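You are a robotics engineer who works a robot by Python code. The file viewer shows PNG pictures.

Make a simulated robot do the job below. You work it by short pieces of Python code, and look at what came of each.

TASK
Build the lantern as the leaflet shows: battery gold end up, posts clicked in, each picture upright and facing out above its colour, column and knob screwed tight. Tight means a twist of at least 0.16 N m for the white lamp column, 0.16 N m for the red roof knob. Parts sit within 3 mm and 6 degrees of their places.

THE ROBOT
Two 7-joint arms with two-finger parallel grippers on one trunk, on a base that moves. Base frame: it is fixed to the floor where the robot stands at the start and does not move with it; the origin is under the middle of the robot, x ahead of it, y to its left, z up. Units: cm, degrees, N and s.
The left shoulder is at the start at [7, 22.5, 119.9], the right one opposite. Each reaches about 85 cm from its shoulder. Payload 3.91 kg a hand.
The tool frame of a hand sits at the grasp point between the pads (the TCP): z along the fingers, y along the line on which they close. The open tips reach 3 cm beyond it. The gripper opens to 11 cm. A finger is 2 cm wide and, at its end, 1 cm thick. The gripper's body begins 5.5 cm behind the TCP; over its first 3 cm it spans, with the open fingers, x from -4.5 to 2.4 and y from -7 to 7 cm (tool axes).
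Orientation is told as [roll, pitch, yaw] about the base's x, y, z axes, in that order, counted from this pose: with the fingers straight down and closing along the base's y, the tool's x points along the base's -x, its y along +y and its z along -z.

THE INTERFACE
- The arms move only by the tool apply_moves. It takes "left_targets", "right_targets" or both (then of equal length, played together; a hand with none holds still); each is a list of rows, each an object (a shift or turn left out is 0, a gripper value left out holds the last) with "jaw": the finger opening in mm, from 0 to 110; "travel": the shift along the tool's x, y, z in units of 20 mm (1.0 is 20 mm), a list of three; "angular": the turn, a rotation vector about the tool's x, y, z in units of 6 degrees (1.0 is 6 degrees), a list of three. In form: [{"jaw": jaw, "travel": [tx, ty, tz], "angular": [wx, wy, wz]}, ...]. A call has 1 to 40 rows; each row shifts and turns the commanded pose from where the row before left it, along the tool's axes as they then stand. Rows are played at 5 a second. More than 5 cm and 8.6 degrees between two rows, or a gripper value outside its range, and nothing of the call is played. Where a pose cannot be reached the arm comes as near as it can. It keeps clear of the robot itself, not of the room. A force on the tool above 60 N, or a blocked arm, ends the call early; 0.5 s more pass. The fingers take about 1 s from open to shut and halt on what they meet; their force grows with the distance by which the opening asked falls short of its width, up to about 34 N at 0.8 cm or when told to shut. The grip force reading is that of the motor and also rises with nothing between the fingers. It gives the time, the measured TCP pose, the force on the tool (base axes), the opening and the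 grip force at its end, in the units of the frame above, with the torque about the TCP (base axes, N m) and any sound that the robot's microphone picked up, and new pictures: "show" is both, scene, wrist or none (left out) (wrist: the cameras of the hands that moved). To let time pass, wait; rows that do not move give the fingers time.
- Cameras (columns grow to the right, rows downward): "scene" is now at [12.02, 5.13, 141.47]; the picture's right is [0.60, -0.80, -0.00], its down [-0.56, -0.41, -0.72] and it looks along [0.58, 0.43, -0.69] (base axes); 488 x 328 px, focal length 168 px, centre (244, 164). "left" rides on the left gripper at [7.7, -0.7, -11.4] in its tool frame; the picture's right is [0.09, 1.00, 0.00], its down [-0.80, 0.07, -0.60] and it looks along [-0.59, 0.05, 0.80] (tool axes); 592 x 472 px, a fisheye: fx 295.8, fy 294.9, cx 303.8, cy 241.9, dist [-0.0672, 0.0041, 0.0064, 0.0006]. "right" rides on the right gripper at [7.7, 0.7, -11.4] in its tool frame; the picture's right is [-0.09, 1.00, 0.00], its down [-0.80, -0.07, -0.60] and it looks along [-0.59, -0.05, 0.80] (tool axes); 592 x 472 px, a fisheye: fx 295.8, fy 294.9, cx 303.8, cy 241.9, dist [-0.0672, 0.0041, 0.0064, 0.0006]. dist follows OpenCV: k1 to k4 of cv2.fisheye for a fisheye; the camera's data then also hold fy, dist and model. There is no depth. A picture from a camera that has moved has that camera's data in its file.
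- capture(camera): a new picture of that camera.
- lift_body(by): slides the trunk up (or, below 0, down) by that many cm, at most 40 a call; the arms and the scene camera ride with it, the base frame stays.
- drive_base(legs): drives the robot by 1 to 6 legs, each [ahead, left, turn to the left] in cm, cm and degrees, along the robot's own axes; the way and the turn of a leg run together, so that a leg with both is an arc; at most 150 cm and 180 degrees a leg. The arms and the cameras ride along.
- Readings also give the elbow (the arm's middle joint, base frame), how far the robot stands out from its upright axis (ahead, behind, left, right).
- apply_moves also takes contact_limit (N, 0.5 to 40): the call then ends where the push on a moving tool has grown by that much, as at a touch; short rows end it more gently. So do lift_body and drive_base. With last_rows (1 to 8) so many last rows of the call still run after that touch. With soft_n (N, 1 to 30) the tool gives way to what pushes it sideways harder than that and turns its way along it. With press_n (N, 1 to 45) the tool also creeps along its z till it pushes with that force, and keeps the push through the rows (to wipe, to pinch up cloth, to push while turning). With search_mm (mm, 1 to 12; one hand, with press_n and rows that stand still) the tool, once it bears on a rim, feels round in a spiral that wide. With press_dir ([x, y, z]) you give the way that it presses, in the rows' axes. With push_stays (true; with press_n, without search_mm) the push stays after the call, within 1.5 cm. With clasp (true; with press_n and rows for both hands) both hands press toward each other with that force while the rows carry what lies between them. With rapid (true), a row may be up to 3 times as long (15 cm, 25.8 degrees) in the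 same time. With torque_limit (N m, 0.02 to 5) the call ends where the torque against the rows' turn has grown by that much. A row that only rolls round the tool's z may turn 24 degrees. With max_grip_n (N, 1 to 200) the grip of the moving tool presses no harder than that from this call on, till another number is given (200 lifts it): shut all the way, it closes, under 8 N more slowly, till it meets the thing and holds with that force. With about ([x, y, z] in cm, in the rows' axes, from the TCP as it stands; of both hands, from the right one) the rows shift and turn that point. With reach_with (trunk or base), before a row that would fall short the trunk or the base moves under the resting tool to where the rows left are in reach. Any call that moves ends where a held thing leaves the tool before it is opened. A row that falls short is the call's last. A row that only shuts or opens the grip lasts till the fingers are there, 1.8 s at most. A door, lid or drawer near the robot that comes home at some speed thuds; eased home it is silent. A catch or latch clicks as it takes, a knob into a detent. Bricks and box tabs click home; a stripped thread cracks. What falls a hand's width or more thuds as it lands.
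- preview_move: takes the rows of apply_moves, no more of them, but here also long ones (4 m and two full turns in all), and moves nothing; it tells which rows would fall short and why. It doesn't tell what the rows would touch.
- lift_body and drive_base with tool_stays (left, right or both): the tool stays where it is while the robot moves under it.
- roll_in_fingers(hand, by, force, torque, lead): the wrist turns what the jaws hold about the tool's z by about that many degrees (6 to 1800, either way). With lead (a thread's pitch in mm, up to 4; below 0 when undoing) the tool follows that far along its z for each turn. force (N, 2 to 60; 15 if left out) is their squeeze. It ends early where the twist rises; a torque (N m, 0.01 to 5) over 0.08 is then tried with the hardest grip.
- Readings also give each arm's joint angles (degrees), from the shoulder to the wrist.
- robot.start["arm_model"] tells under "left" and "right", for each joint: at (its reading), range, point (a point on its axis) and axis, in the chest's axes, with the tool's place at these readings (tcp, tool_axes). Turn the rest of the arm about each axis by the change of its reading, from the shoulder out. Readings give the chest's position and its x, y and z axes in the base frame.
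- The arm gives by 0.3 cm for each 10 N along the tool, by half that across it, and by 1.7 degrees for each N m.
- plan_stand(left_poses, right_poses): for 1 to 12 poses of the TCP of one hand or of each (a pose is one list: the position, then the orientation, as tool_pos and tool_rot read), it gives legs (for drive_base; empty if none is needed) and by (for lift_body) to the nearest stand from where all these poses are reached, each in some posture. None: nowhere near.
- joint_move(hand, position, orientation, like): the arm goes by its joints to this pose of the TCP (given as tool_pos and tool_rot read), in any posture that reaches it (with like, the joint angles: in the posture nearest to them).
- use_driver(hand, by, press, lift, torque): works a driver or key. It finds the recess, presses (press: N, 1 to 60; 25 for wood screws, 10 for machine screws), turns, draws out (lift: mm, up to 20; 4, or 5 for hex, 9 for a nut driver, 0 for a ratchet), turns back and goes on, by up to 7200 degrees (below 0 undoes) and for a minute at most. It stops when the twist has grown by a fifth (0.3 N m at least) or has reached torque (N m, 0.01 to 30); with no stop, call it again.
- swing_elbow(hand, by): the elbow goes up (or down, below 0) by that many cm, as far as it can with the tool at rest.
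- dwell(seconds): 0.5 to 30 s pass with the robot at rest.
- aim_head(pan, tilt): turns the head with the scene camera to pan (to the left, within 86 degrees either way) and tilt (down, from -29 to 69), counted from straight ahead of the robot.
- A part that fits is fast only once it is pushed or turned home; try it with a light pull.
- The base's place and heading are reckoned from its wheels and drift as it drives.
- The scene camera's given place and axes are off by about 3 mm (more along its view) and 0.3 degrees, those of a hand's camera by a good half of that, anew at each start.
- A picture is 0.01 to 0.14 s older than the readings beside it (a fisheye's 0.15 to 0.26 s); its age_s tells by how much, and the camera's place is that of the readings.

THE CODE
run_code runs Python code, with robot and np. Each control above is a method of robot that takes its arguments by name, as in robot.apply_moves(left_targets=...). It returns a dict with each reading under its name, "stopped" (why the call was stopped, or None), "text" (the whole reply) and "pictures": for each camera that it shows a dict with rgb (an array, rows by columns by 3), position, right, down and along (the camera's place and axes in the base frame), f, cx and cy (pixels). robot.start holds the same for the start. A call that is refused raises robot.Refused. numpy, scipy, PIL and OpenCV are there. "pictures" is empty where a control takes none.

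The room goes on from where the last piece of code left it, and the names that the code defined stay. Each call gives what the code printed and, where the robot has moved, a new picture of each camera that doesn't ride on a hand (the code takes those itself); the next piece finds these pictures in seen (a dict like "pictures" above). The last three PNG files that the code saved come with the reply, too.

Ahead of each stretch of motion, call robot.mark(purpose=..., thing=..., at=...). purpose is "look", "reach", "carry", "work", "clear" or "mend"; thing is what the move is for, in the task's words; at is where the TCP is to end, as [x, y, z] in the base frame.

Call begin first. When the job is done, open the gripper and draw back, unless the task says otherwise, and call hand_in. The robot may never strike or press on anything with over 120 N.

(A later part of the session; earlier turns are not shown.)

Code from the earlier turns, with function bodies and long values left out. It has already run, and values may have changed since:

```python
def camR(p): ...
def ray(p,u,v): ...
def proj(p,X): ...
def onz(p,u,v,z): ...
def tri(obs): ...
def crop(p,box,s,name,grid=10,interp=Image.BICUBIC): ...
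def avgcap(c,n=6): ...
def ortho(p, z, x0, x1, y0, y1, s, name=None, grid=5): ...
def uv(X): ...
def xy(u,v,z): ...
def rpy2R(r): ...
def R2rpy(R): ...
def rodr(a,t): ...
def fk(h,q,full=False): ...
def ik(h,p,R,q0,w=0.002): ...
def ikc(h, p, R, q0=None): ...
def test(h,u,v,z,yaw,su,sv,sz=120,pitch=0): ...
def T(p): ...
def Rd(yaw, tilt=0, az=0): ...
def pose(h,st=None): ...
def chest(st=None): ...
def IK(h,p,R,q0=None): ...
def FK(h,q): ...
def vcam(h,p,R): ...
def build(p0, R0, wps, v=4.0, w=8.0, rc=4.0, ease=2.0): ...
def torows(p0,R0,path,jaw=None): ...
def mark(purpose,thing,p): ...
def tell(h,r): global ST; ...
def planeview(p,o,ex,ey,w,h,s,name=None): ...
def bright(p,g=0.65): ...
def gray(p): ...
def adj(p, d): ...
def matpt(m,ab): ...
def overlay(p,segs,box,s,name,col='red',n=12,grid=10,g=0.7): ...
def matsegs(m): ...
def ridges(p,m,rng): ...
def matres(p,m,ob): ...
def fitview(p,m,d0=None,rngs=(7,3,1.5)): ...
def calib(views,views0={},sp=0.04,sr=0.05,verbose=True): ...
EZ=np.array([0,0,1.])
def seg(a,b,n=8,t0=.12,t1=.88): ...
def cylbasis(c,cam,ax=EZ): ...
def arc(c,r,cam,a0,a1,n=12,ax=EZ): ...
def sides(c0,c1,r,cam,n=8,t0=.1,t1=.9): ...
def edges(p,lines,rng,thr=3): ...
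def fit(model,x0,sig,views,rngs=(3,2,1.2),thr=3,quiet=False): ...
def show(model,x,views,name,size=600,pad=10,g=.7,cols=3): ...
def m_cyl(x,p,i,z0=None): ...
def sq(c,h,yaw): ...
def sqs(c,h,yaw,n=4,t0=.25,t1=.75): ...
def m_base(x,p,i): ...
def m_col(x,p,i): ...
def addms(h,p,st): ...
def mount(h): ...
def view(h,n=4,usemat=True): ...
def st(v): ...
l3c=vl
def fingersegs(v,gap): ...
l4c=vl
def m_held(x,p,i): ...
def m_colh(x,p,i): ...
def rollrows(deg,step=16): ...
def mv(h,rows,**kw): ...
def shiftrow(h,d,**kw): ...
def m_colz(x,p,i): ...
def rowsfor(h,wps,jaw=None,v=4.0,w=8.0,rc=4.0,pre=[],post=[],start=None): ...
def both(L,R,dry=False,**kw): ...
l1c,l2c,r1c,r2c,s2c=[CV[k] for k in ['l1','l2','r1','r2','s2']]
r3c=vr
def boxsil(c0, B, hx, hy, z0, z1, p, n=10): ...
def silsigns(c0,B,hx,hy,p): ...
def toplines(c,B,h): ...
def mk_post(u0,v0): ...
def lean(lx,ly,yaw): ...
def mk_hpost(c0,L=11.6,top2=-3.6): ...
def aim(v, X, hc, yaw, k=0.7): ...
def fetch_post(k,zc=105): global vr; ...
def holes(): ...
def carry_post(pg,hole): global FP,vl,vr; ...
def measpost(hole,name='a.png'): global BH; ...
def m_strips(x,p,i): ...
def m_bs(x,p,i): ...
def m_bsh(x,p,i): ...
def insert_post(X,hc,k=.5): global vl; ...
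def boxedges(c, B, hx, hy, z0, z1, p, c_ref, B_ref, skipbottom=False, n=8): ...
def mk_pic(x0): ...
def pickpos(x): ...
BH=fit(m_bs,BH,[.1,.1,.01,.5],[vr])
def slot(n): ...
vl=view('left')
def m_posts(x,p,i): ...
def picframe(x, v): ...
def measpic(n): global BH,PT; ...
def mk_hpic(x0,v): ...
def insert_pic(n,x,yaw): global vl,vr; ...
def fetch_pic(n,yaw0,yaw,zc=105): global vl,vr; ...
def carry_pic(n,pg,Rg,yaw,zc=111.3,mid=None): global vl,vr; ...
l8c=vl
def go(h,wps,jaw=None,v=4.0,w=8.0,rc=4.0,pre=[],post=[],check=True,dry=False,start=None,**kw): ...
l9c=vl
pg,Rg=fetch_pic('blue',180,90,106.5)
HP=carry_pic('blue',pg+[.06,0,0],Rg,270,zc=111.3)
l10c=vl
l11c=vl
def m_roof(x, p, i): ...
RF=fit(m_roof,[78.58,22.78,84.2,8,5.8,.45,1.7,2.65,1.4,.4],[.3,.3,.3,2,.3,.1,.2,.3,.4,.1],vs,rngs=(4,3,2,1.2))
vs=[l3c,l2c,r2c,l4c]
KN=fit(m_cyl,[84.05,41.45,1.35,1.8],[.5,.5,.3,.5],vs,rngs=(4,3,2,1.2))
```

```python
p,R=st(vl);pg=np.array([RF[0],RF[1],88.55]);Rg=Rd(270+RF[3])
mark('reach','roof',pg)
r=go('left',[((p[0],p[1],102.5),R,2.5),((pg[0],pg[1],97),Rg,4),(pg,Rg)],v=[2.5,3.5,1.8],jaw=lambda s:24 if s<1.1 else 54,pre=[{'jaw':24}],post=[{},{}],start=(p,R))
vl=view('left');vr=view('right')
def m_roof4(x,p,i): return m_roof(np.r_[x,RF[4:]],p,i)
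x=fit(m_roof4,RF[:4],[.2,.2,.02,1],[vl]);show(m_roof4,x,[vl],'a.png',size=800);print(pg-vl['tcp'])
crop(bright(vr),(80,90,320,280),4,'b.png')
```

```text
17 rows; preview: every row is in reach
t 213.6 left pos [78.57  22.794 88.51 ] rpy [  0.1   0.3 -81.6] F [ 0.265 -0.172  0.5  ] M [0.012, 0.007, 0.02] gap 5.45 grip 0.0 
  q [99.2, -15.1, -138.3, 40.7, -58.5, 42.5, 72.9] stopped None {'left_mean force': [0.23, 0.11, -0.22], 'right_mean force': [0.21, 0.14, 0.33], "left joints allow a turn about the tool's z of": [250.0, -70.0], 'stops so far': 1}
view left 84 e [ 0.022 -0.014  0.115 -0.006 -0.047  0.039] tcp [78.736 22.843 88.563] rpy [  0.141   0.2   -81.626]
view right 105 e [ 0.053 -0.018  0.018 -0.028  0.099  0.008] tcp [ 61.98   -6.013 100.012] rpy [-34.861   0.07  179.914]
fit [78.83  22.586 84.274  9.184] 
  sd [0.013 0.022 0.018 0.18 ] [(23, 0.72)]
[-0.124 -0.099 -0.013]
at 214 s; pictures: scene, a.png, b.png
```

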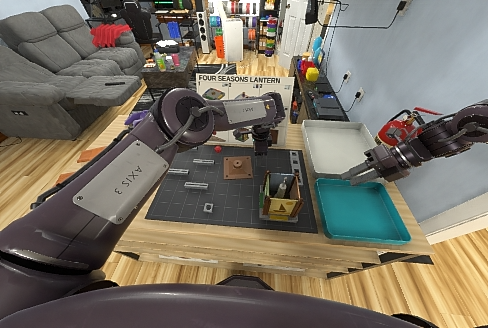

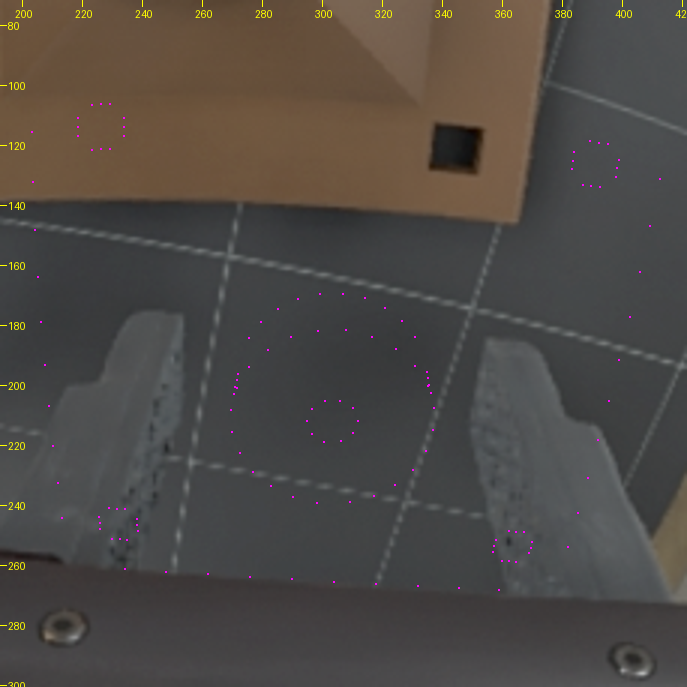

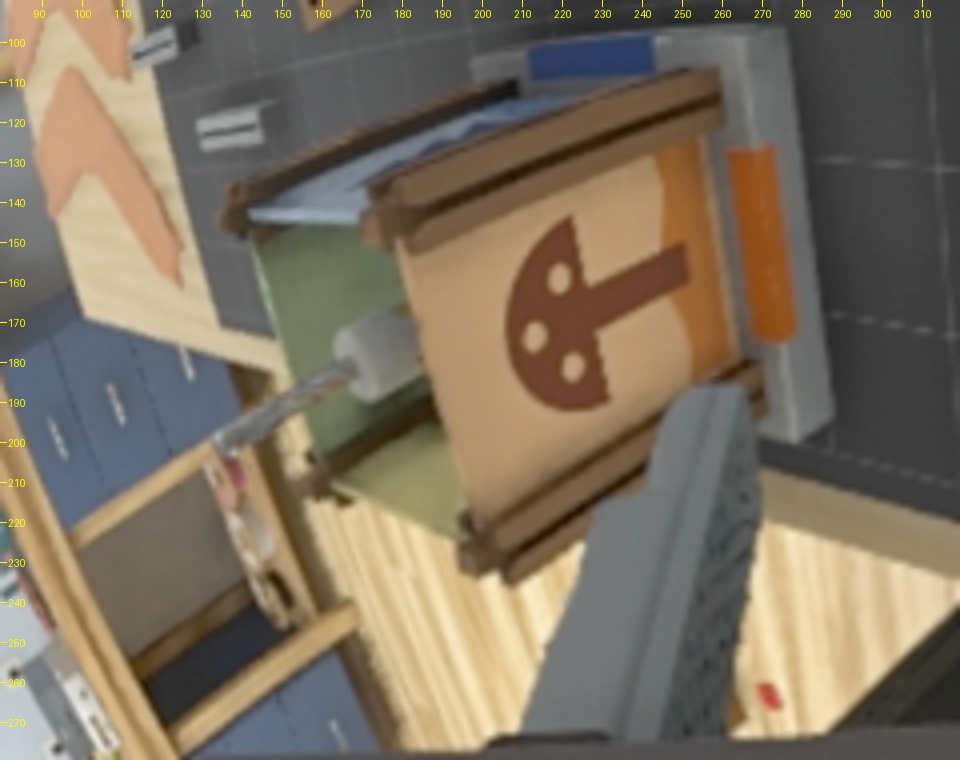

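```python
vs_=view('scene')
crop(vs_,(150,120,330,240),8,'a.png')
crop(bright(vl),(0,0,592,300),2,'b.png',grid=20)
crop(bright(vr),(60,0,300,160),5,'c.png')
print(onz(vl,344.5,121,84.27),onz(vl,365,145.5,84.27),onz(vl,200,138,84.27))
```

```text
[79.99 27.36 84.27] [81.539 26.276 84.27 ] [72.189 24.724 84.27 ]
at 214 s; pictures: a.png, b.png, c.png
```

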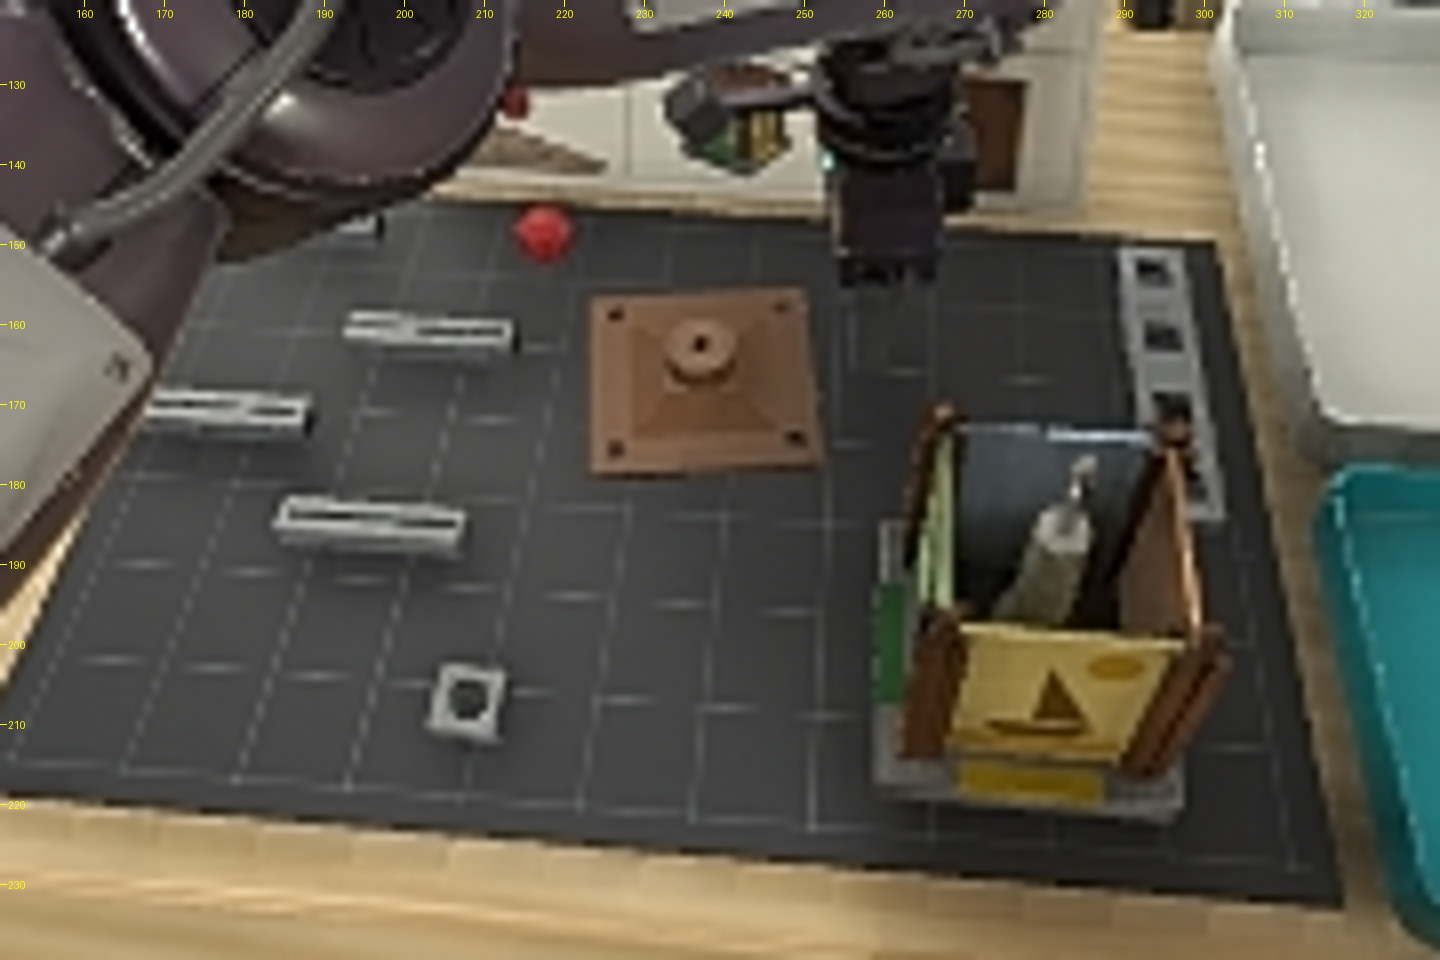

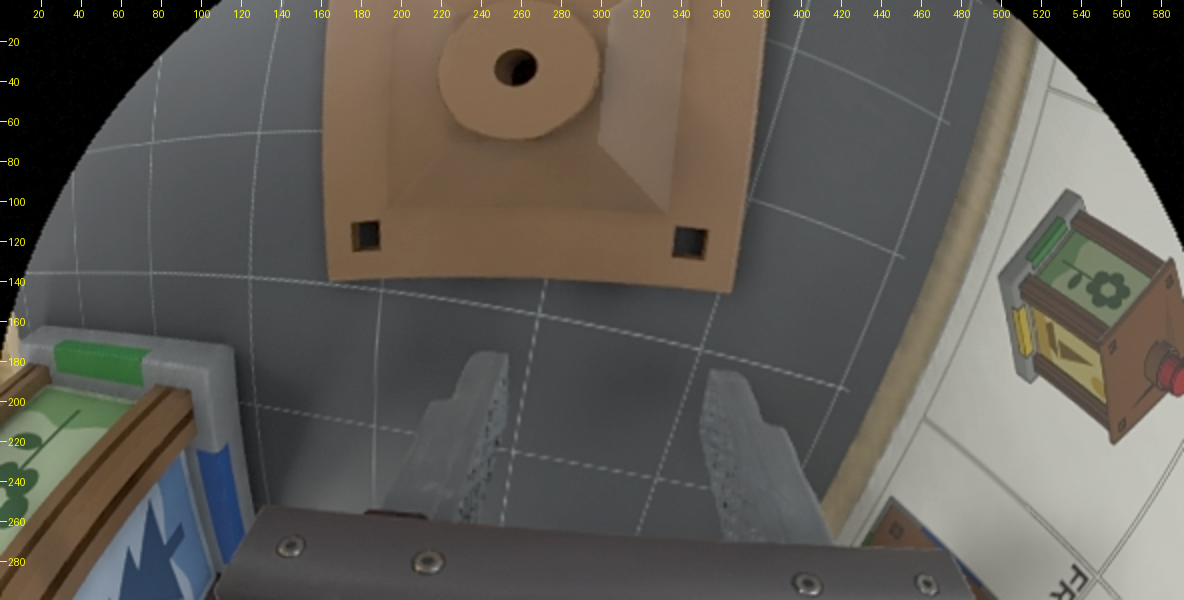

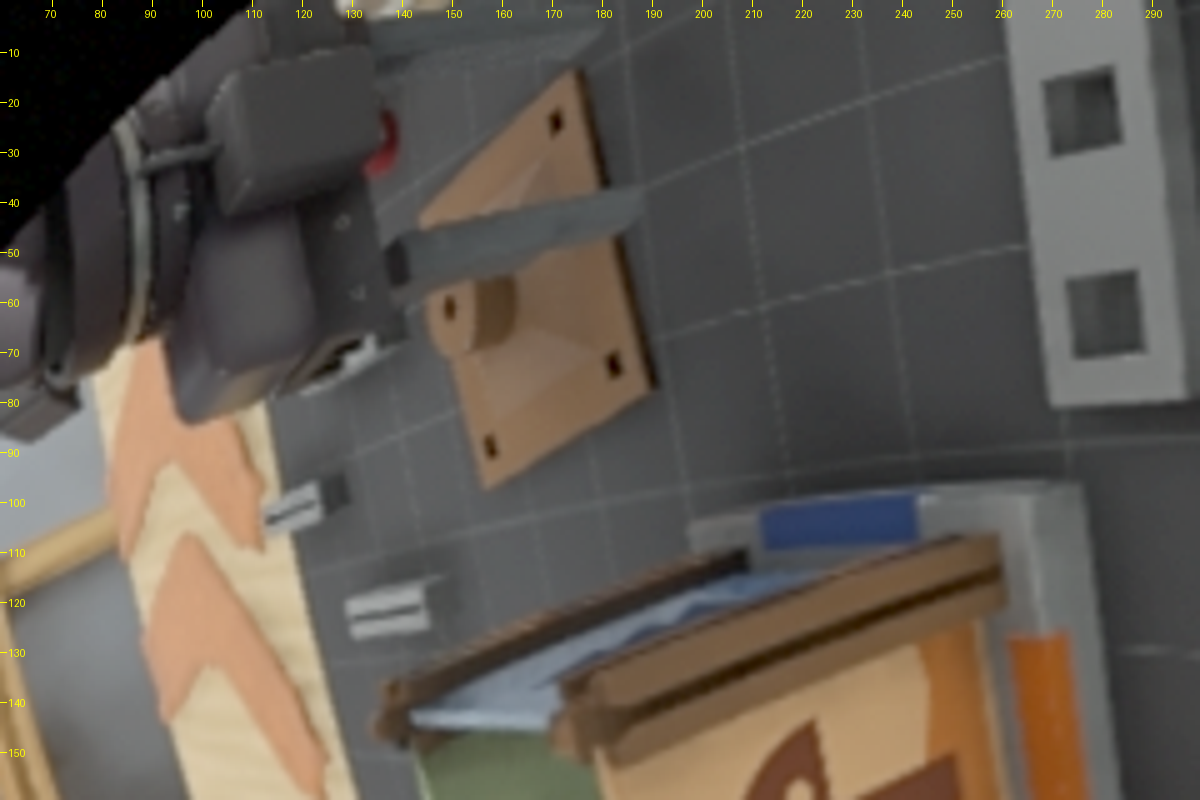

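```python
def mk_roof(c0,y0):
    def m(x,p,i):
        c=np.array(x[:3]);B=lean(x[4],x[5],x[3]) if len(x)>4 else rodr(EZ,np.radians(x[3]));L=[];Z=B[:,2]
        loc=lambda X:c+X@B.T
        for q in sq([0,0,0],4.6,0): L+=[loc(s) for s in sqs(q,RF[5],0,3,.3,.7)]
        C=sq([0,0,0],RF[4],0);C0=sq(c0,5.96,y0)
        for k in range(4):
            mid=(C0[k]+C0[(k+1)%4])/2;near=(p['position']-mid)@(mid-c0)>0
            if not near: L.append(loc(seg(C[k],C[(k+1)%4],10)))
        L+=[arc(c+Z*RF[7],RF[6],p,-170,170,24,ax=Z),arc(c+Z*RF[7],RF[9],p,-160,160,14,ax=Z),arc(c+Z*RF[8],RF[6],p,-50,50,8,ax=Z)]
        return L
    return m
m=mk_roof(np.array([74.7,31.15,84.27]),9.4);R2=fit(m,[74.7,31.15,84.27,9.4],[.3,.3,.02,2],[vl,vr],rngs=(4,3,2,1.2));show(m,R2,[vl,vr],'b.png',size=700)
p,R=st(vl);pg=np.array([R2[0],R2[1],88.55]);Rg=Rd(270+R2[3])
mark('mend','roof',pg)
r=go('left',[(p+[-.5,1,3.6],R,2.5),(pg+[0,0,3.6],Rg,2),(pg,Rg)],v=[2,2.6,1.4],post=[{},{}],start=(p,R))
vl=view('left');vr=view('right')
x=fit(m,R2,[.3,.3,.02,2],[vl]);show(m,x,[vl],'a.png',size=800);print(pg-vl['tcp'])
```

```text
fit [74.737 31.154 84.261  9.244] 
  sd [0.004 0.004 0.007 0.064] [(89, 0.4), (94, 0.17)]
11 rows; preview: every row is in reach
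t 216.5 left pos [74.447 31.214 88.61 ] rpy [ -0.2   0.1 -80.6] F [-0.703  0.078  0.7  ] M [-0.014, 0.024, -0.01] gap 5.45 grip 0.1 
  q [102.9, 7.9, -124.1, 68.7, -63.9, 23.3, 71.8] stopped None {'left_mean force': [0.01, 0.19, 0.04], 'right_mean force': [-0.13, 0.09, 0.0], "left joints allow a turn about the tool's z of": [260.0, -110.0], 'stops so far': 1}
view left 112 e [ 0.009 -0.118 -0.001  0.04   0.001 -0.024] tcp [74.454 31.21  88.582] rpy [ -0.227   0.273 -80.628]
view right 97 e [ 0.052 -0.018  0.017 -0.025  0.095  0.004] tcp [ 61.983  -6.012 100.014] rpy [-34.868   0.073 179.912]
fit [74.713 31.17  84.255  9.21 ] 
  sd [0.005 0.007 0.011 0.077] [(93, 0.42)]
[ 0.283 -0.056 -0.032]
at 216 s; pictures: scene, b.png, a.png
```

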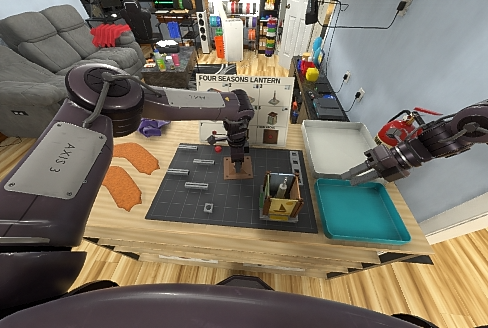

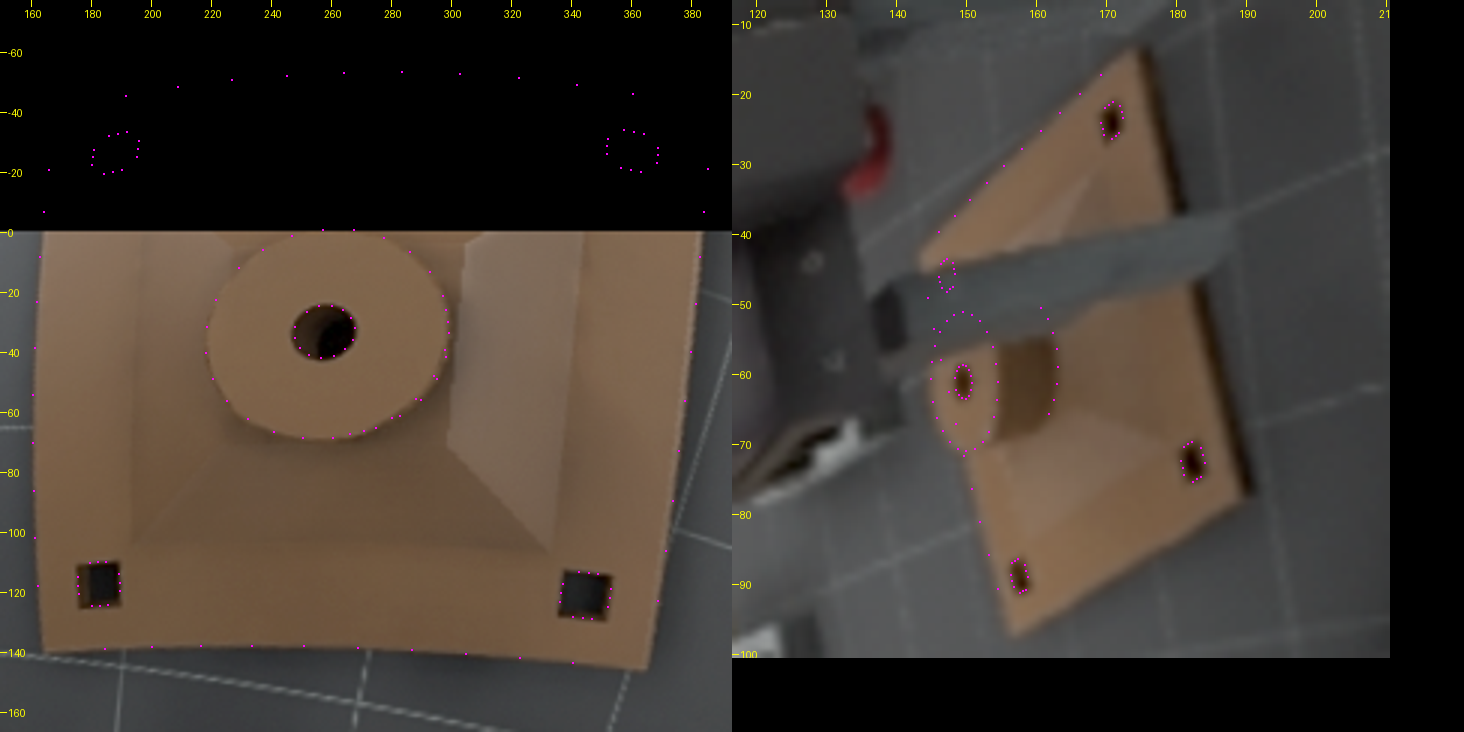

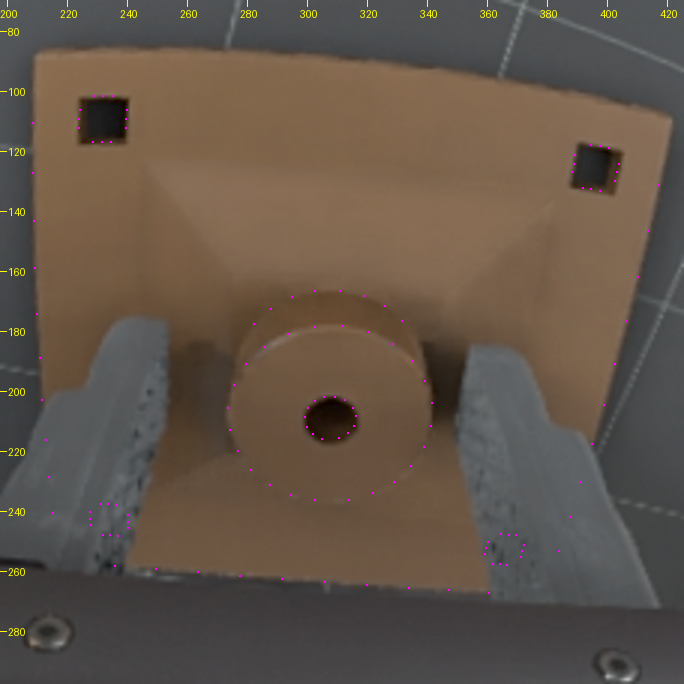

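```python
def m_stud(x,p,i):
    c=np.array(x[:3]);return sides(c-EZ*1.6,c,x[3],p,8)+[arc(c,x[3],p,110,250,8)]
SD=fit(m_stud,[59.27,14.93,100.38,.37],[.2,.2,.2,.1],[l8c,l9c,l10c,vr]);show(m_stud,SD,[l8c,l9c,l10c,vr],'c.png',size=400,cols=4)
pg=np.array([x[0],x[1],88.55])
mark('reach','roof',pg)
r=mv('left',torows(vl['tcp'],vl['R'],[(pg,Rg,0)])+[{'jaw':0}])
assert 3.3<r['left_finger_gap']<3.7
Rs=Rd(270+BH[3]);pe=np.array([SD[0],SD[1],105.95])
mark('carry','roof',pe)
r=go('left',[((pg[0],pg[1],107.5),Rg,6),((pe[0],pe[1],108.5),Rs,2.5),(pe,Rs)],v=[3,3.5,1.1],start=(pg,Rg),post=[{},{}])
vl=view('left');vr=view('right')
def measroof():
    c=vl['tcp']+vl['R']@[0,0,4.28];m=mk_roof(c,0)
    X=fit(m,[*c,R2rpy(vl['R'])[2]+90,0,0],[.3,.3,.1,1,.01,.01],[vl,vr],rngs=(4,3,2,1.2));show(m,X,[vl,vr],'a.png',size=800,pad=25)
    print('in tool',vl['R'].T@(X[:3]-vl['tcp']),'stud-roof',SD[:3]-X[:3],'lean',np.degrees(X[4:]));return X
X=measroof()
```

```text
fit [ 59.253  14.918 100.279   0.403] 
  sd [0.007 0.007 0.023 0.005] [(24, 0.3), (21, 0.28), (21, 0.57), (18, 0.61)]
t 217.7 left pos [74.819 31.097 88.63 ] rpy [  0.    0.  -80.8] F [-0.15  -0.581  0.7  ] M [-0.012, -0.007, 0.02] gap 3.5 grip 33.6 
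  q [102.7, 7.5, -124.2, 67.7, -63.6, 23.5, 71.1] stopped None {"left joints allow a turn about the tool's z of": [260.0, -110.0], 'stops so far': 1}
19 rows; preview: every row is in reach
t 221.6 left pos [ 59.245  15.087 105.83 ] rpy [  0.4  -0.3 -90. ] F [-0.384  0.512 -1.   ] M [-0.024, -0.014, 0.02] gap 3.5 grip 34.2 
  q [129.2, -4.2, -109.6, 89.2, -67.0, 38.8, 94.9] stopped None {'left_mean force': [-0.09, -0.3, -0.85], 'right_mean force': [0.38, -0.05, 0.22], "left joints allow a turn about the tool's z of": [160.0, -80.0], 'stops so far': 1}
view left 133 e [ 0.035 -0.037  0.135 -0.073 -0.104  0.034] tcp [ 59.25   15.021 105.941] rpy [  0.288  -0.348 -90.06 ]
view right 156 e [ 0.063 -0.032  0.016 -0.036  0.108  0.007] tcp [ 61.98   -6.026 100.01 ] rpy [-34.859   0.073 179.92 ]
fit [ 59.249  15.078 101.676   0.089  -0.003   0.004] 
  sd [0.005 0.006 0.005 0.077 0.001 0.001] [(91, 0.52), (94, 0.32)]
in tool [ 0.083 -0.023  4.265] stud-roof [ 0.004 -0.16  -1.397] lean [-0.17   0.217]
at 222 s; pictures: scene, c.png, a.png
```

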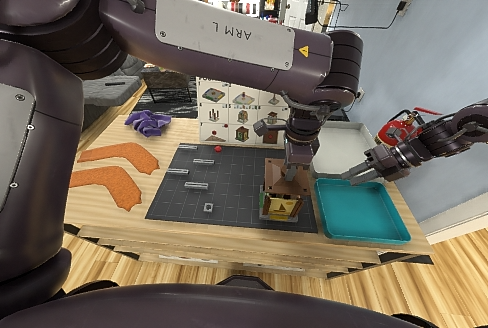

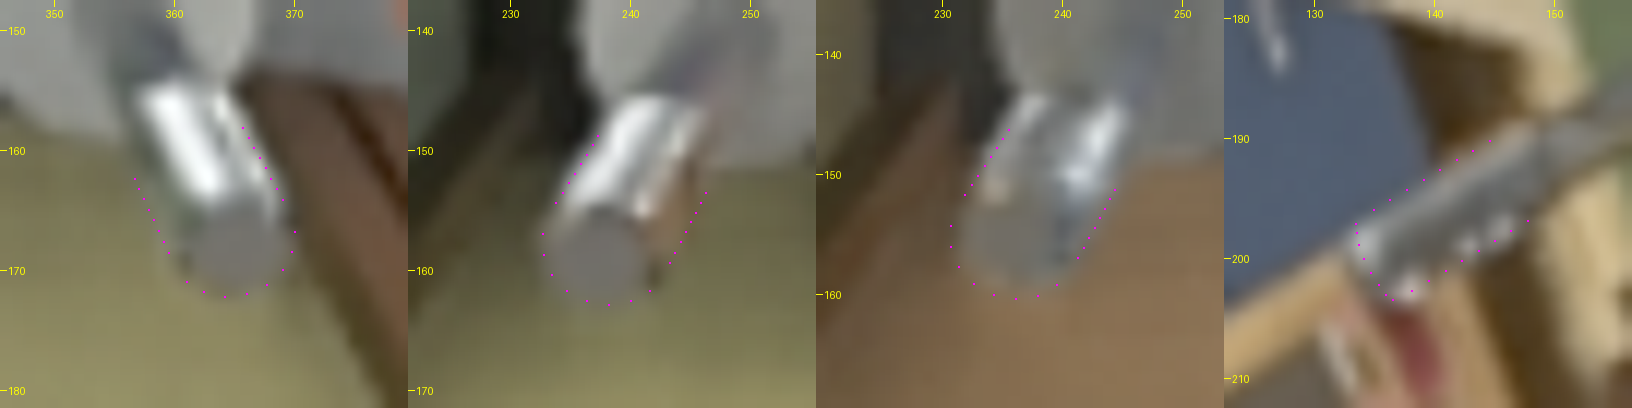

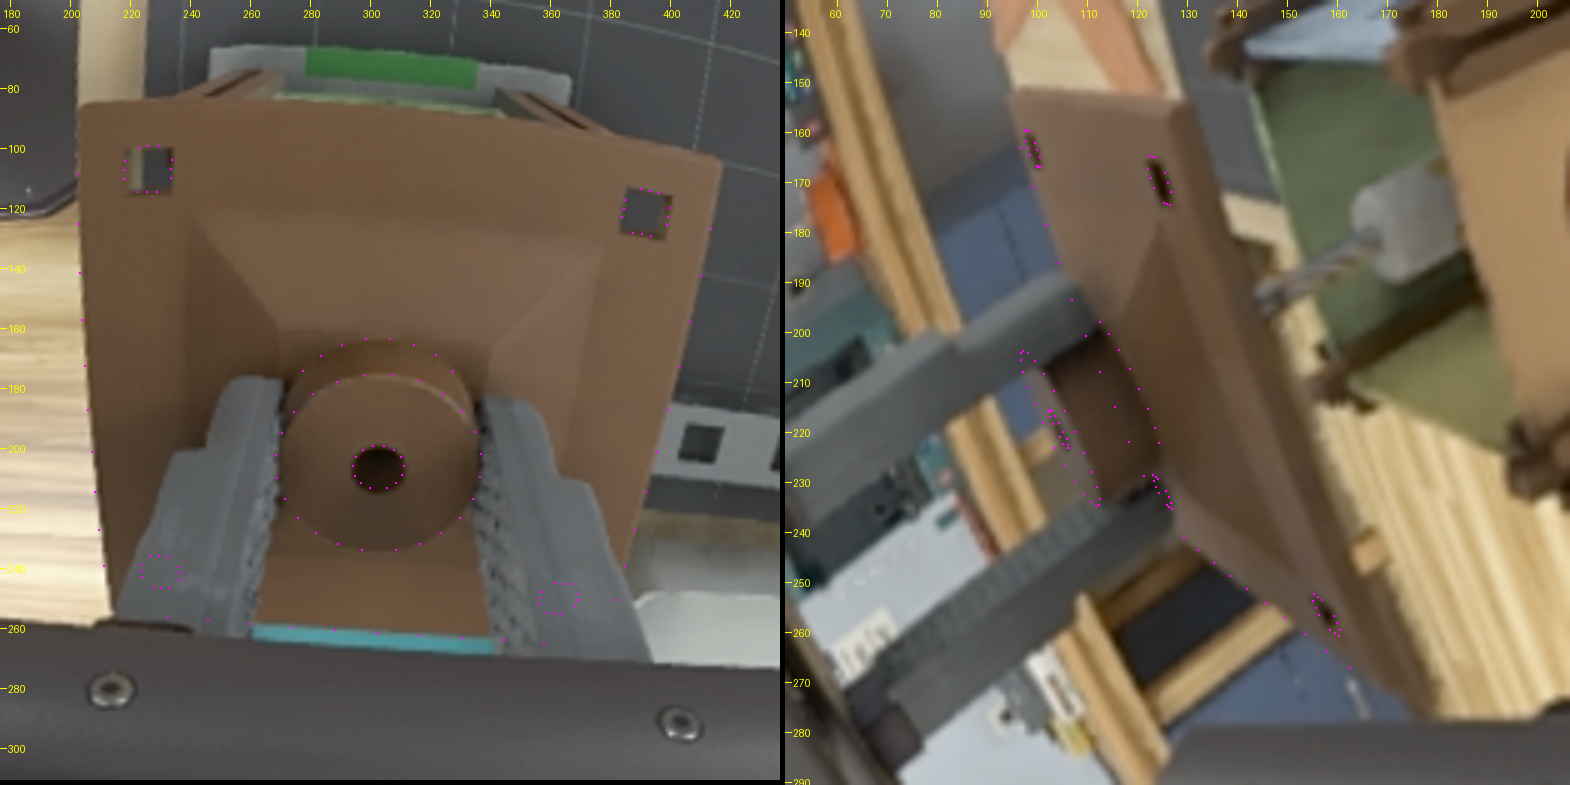

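```python
b=fit(m_bs,BH,[.1,.1,.01,.3],[vl,vr])
pg,Rg=aim(vl,[X[0],X[1],X[2],X[4],X[5],X[3]] and np.array([X[0],X[1],X[2],X[4],X[5],X[3]]),[59.26,14.93,96.7],.08,.8);print(pg,R2rpy(Rg))
mark('carry','roof',pg)
r=go('left',[(pg+[0,0,4.6],Rg,.2),(pg-[0,0,.3],Rg)],v=.3,start=st(vl),contact_limit=4)
print('over seat',r['left_tool_pos'][2]-pg[2])
vl=view('left');vr=view('right');X=measroof()
```

```text
fit [59.259 14.936 85.659  0.107] 
  sd [0.01  0.011 0.009 0.102] [(24, 0.15), (46, 0.24)]
[ 59.272  14.86  100.965] [  0.152  -0.175 -90.068]
20 rows; preview: every row is in reach
t 225.7 left pos [ 59.317  14.81  101.6  ] rpy [  0.3   0.1 -89.9] F [1.118 0.331 0.3  ] M [0.034, -0.029, 0.0] gap 3.5 grip 33.6 
  q [124.1, -5.7, -111.4, 89.5, -65.0, 33.7, 96.3] stopped stopped in row 18 (left hand): the force on the tool changed by as much as was asked; the commanded pose now lies on the row's line, as far along as the tool got {"left joints allow a turn about the tool's z of": [120.0, -80.0], 'stops so far': 1, 'stopped in row 18 (left hand)': "the force on the tool changed by as much as was asked; the commanded pose now lies on the row's line, as far along as the tool got"}
over seat 0.6350904343165666
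view left 135 e [ 0.031 -0.021  0.037  0.009 -0.111  0.123] tcp [ 59.328  14.81  101.58 ] rpy [  0.148   0.071 -90.088]
view right 151 e [ 0.049 -0.04   0.019 -0.032  0.109  0.006] tcp [ 61.986  -6.013 100.001] rpy [-34.851   0.067 179.922]
fit [59.295 14.872 97.285  0.015 -0.006 -0.002] 
  sd [0.005 0.006 0.006 0.068 0.001 0.002] [(84, 0.5), (87, 0.32)]
in tool [ 0.057 -0.045  4.296] stud-roof [-0.042  0.046  2.994] lean [-0.362 -0.125]
at 226 s; pictures: scene, a.png
```

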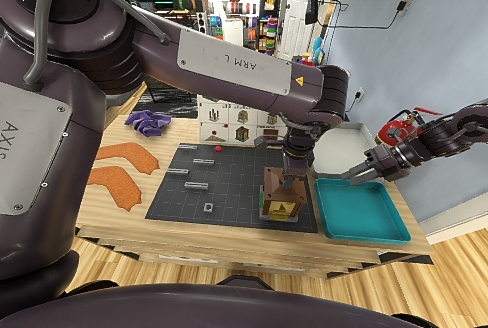

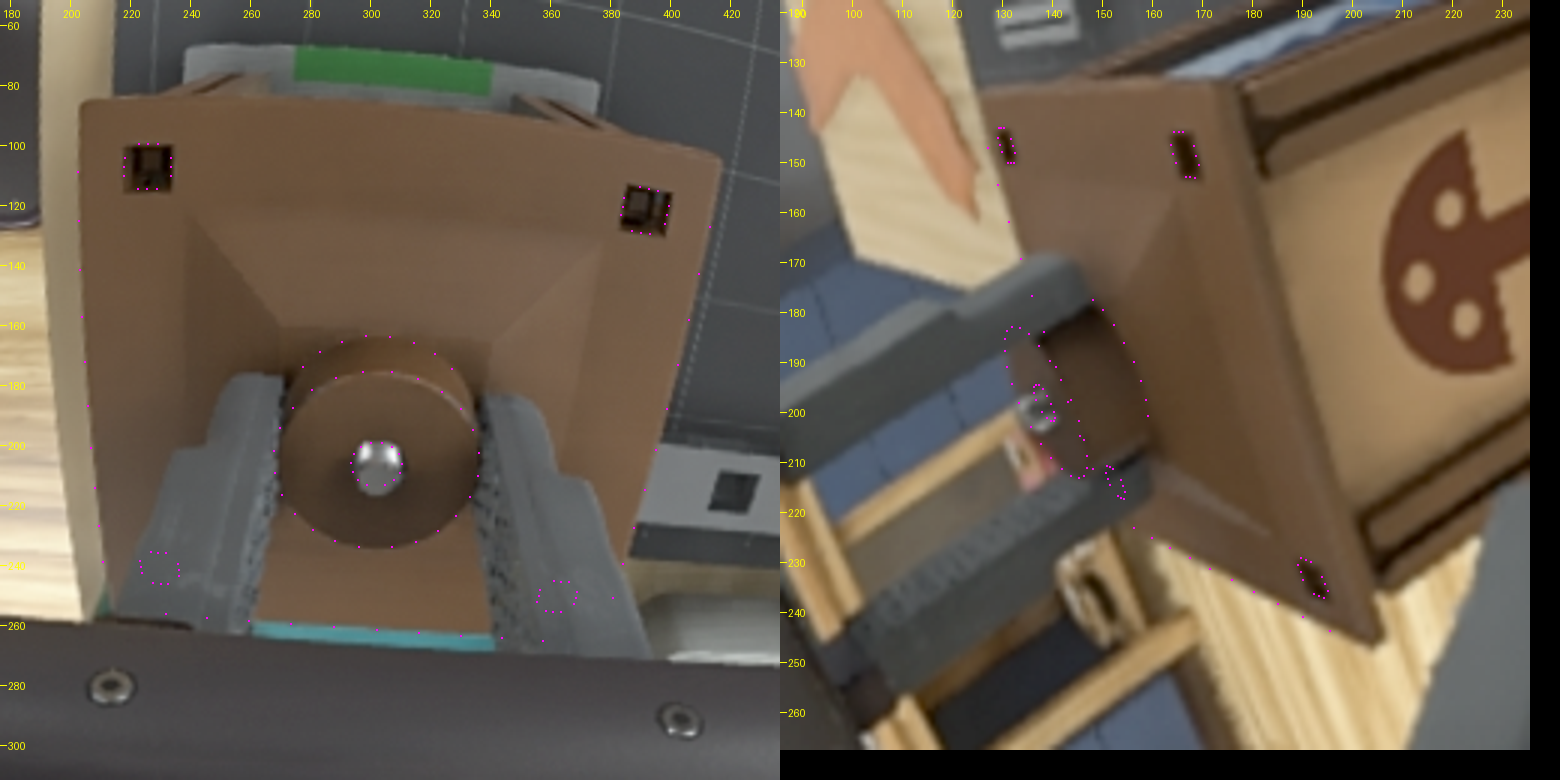

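```python
pg,Rg=aim(vl,np.array([X[0],X[1],X[2],X[4],X[5],X[3]]),[59.26,14.935,96.7],.1,.5);print(pg,R2rpy(Rg))
mark('work','roof',pg)
r=go('left',[(pg+[0,0,.55],Rg,.05),(pg-[0,0,.35],Rg)],v=.15,start=st(vl),contact_limit=8,post=[{},{}])
print('over seat',r['left_tool_pos'][2]-pg[2])
vl=view('left');vr=view('right');X=measroof()
```

```text
[ 59.307  14.878 100.996] [ -0.033   0.008 -90.003]
11 rows; preview: every row is in reach
t 228.3 left pos [ 59.303  14.793 100.99 ] rpy [  0.3   0.1 -89.9] F [ 0.15   0.581 -0.3  ] M [-0.042, -0.041, -0.04] gap 3.5 grip 34.1 
  q [123.3, -5.7, -111.6, 89.7, -64.8, 32.9, 96.5] stopped stopped in row 10 (left hand): the force on the tool changed by as much as was asked; the commanded pose now lies on the row's line, as far along as the tool got {"left joints allow a turn about the tool's z of": [120.0, -80.0], 'stops so far': 1, 'stopped in row 10 (left hand)': "the force on the tool changed by as much as was asked; the commanded pose now lies on the row's line, as far along as the tool got"}
over seat -0.005665435927497242
view left 132 e [ 0.04  -0.033  0.022 -0.021 -0.074  0.046] tcp [ 59.296  14.805 100.943] rpy [  0.188   0.092 -90.086]
view right 150 e [ 0.076 -0.045  0.023 -0.024  0.139  0.021] tcp [61.995 -6.028 99.978] rpy [-34.819   0.062 179.924]
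fit [59.281 14.87  96.674  0.001 -0.004  0.008] 
  sd [0.005 0.006 0.007 0.079 0.002 0.002] [(86, 0.57), (78, 0.46)]
in tool [ 0.058 -0.029  4.27 ] stud-roof [-0.028  0.049  3.605] lean [-0.222  0.463]
at 228 s; pictures: scene, a.png
```

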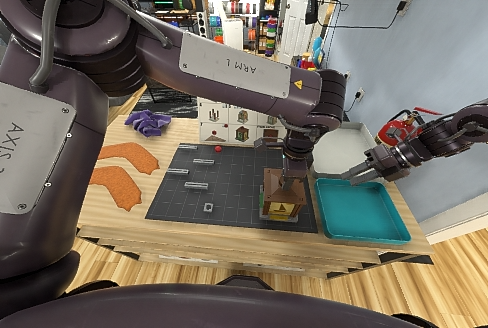

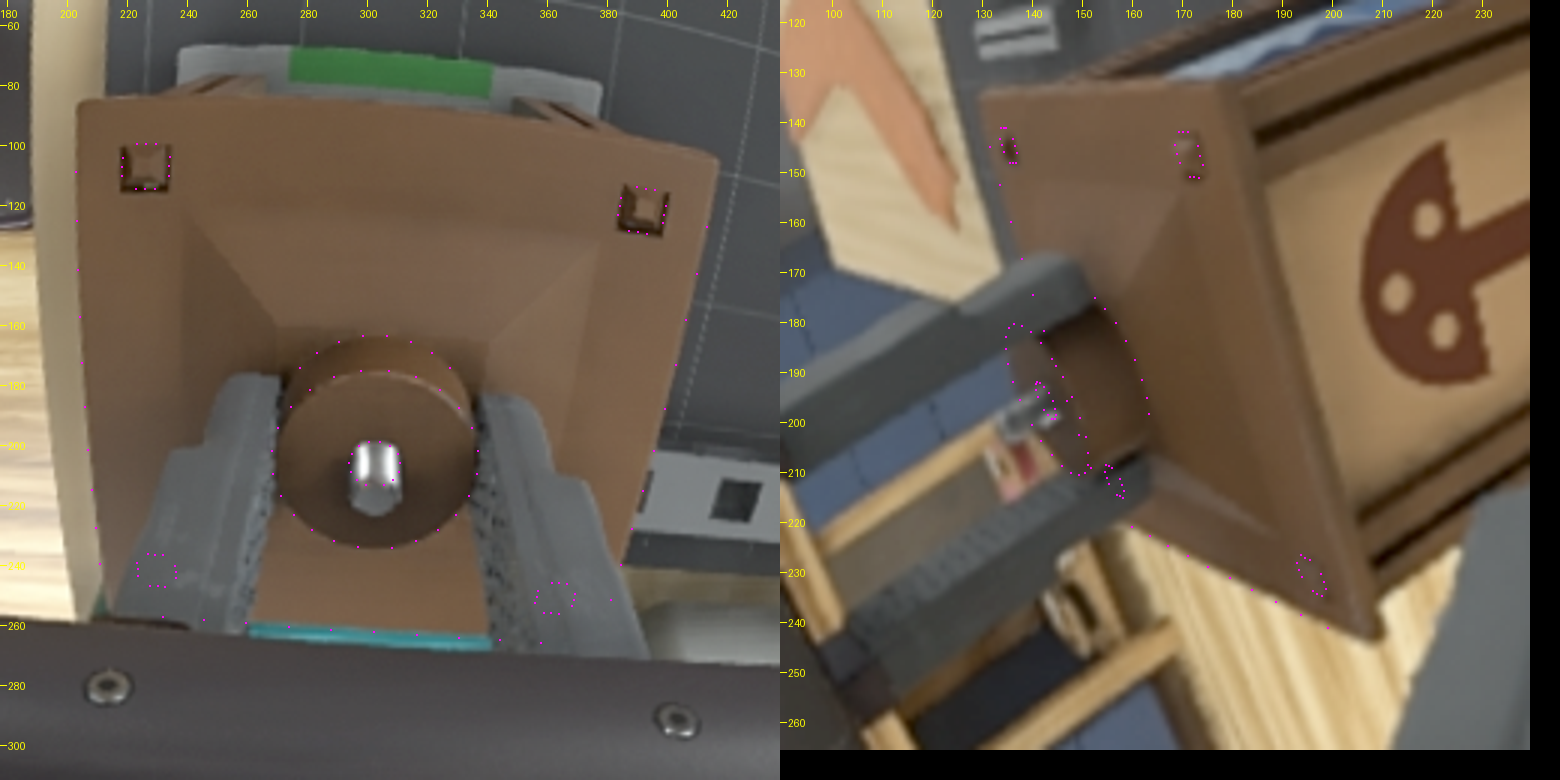

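```python
p,R=st(vl);pg=np.array([KN[0],KN[1],91]);Rg=Rd(315)
mark('reach','red roof knob',pg)
r=go('left',[((p[0],p[1],107),R,2.5),((pg[0],pg[1],98),Rg,4),(pg,Rg)],v=[2.5,4,2],jaw=48,pre=[{'jaw':48}],post=[{},{}],start=(p,R))
vl=view('left');vr=view('right')
K2=fit(m_cyl,KN,[.3,.3,.01,.02],[vl]);show(m_cyl,K2,[vl],'a.png',size=800,pad=80);print(K2[:2]-vl['tcp'][:2])
crop(bright(vr),(80,90,320,280),4,'b.png')
```

```text
20 rows; preview: every row is in reach
t 233.6 left pos [84.151 41.378 90.99 ] rpy [ -0.2   0.  -45.1] F [-0.24   0.269 -0.1  ] M [0.01, -0.003, -0.02] gap 4.82 grip 0.1 
  q [99.3, 1.4, -141.2, 35.6, -62.8, 46.0, 86.5] stopped None {'left_mean force': [-0.02, 0.23, -0.12], 'right_mean force': [0.02, -0.01, 0.19], "left joints allow a turn about the tool's z of": [260.0, -100.0], 'stops so far': 1}
view left 162 e [ 0.09   0.161  0.131 -0.069  0.063  0.087] tcp [84.299 41.385 90.949] rpy [ -0.237  -0.017 -45.067]
view right 145 e [ 0.051 -0.029  0.019 -0.04   0.099  0.008] tcp [ 61.985  -6.008 100.01 ] rpy [-34.865   0.055 179.924]
fit [84.1   41.428  1.394  1.68 ] 
  sd [0.009 0.009 0.005 0.019] [(40, 0.47)]
[-0.199  0.043]
at 234 s; pictures: scene, a.png, b.png
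```

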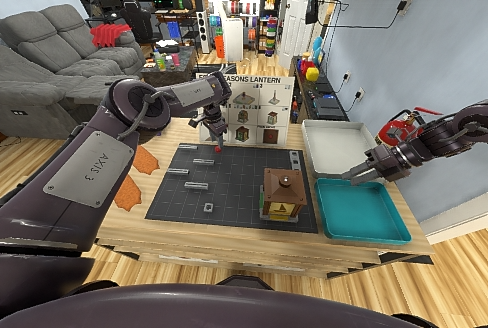

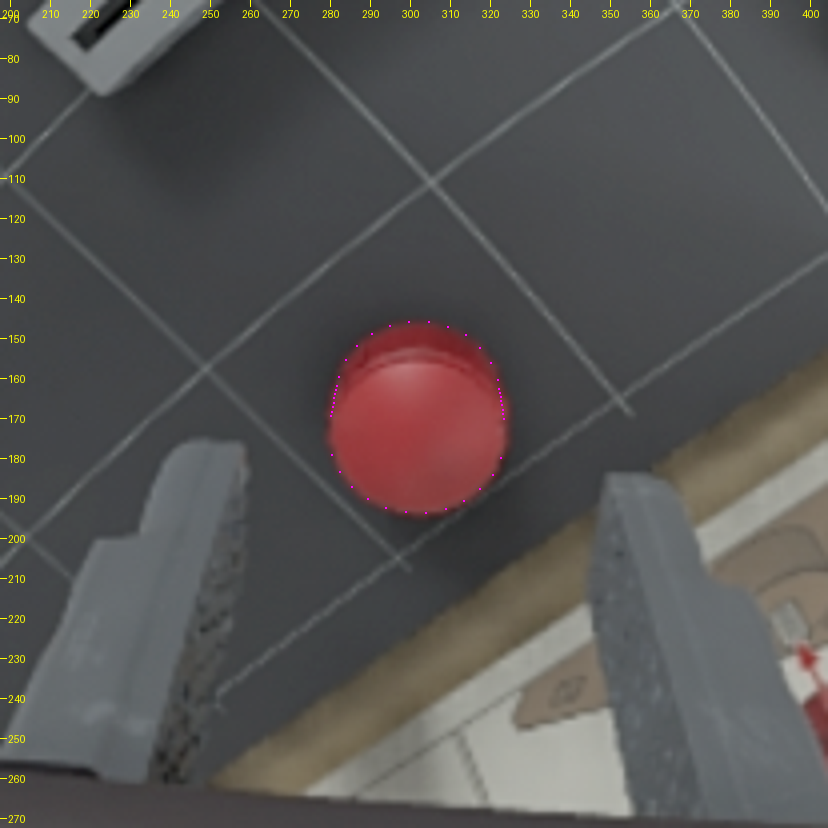

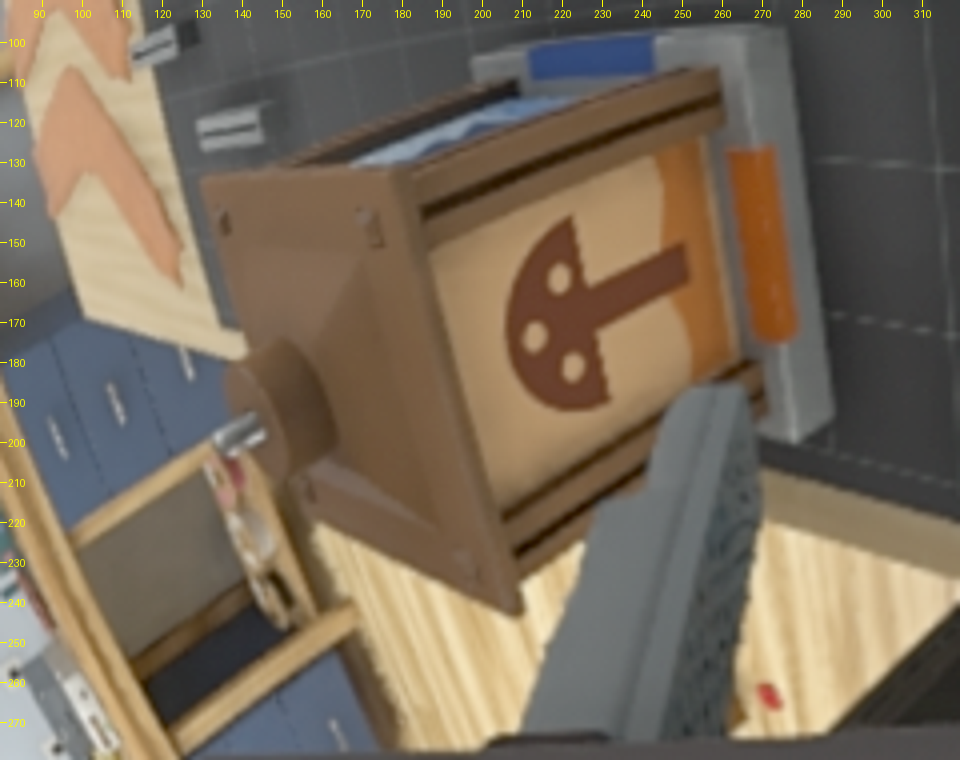

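```python
pg=np.array([K2[0]+.02,K2[1],87.05])
mark('reach','red roof knob',pg)
r=go('left',[(pg,Rg)],v=1.4,jaw=42,start=st(vl),post=[{},{'jaw':0}],max_grip_n=20)
assert 2.5<r['left_finger_gap']<2.95
pe=np.array([59.26,14.93,104.4])
mark('carry','red roof knob',pe)
r=go('left',[((pg[0]-.5,pg[1]-.5,97),Rg,5),((66,22,107),Rg,5),((pe[0],pe[1],107),Rg,2),(pe,Rg)],v=[3,4.2,3,1.1],start=(pg,Rg),post=[{},{}])
vl=view('left');vr=view('right')
crop(bright(vl),(180,70,420,280),5,'a.png');crop(bright(vr),(90,160,170,240),12,'b.png')
```

```text
7 rows; preview: every row is in reach
t 236.0 left pos [83.894 41.383 86.96 ] rpy [ -0.    0.2 -45. ] F [ 0.412 -0.003  0.8  ] M [0.012, 0.007, 0.04] gap 2.66 grip 19.1 
  q [94.4, 0.6, -141.3, 32.7, -60.4, 44.0, 87.4] stopped None {'left_mean force': [0.15, -0.1, -0.06], 'right_mean force': [-0.06, 0.06, 0.22], "left joints allow a turn about the tool's z of": [260.0, -100.0], 'stops so far': 1}
19 rows; preview: every row is in reach
t 240.4 left pos [ 59.078  14.882 104.22 ] rpy [ -0.1  -0.1 -44.8] F [-0.294 -0.337 -0.6  ] M [-0.01, 0.003, -0.02] gap 2.66 grip 18.9 
  q [126.6, -4.7, -109.4, 89.4, -67.3, 36.4, 140.5] stopped None {'left_mean force': [-0.25, -0.18, -0.21], 'right_mean force': [-0.09, -0.15, 0.07], "left joints allow a turn about the tool's z of": [150.0, -40.0], 'stops so far': 1}
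view left 238 e [-0.148 -0.062  0.024  0.071 -0.069 -0.014] tcp [ 58.984  14.965 104.348] rpy [ -0.078  -0.186 -44.855]
view right 164 e [ 0.046 -0.028  0.02  -0.043  0.098  0.008] tcp [ 61.98   -6.013 100.012] rpy [-34.869   0.056 179.922]
at 240 s; pictures: scene, a.png, b.png
```

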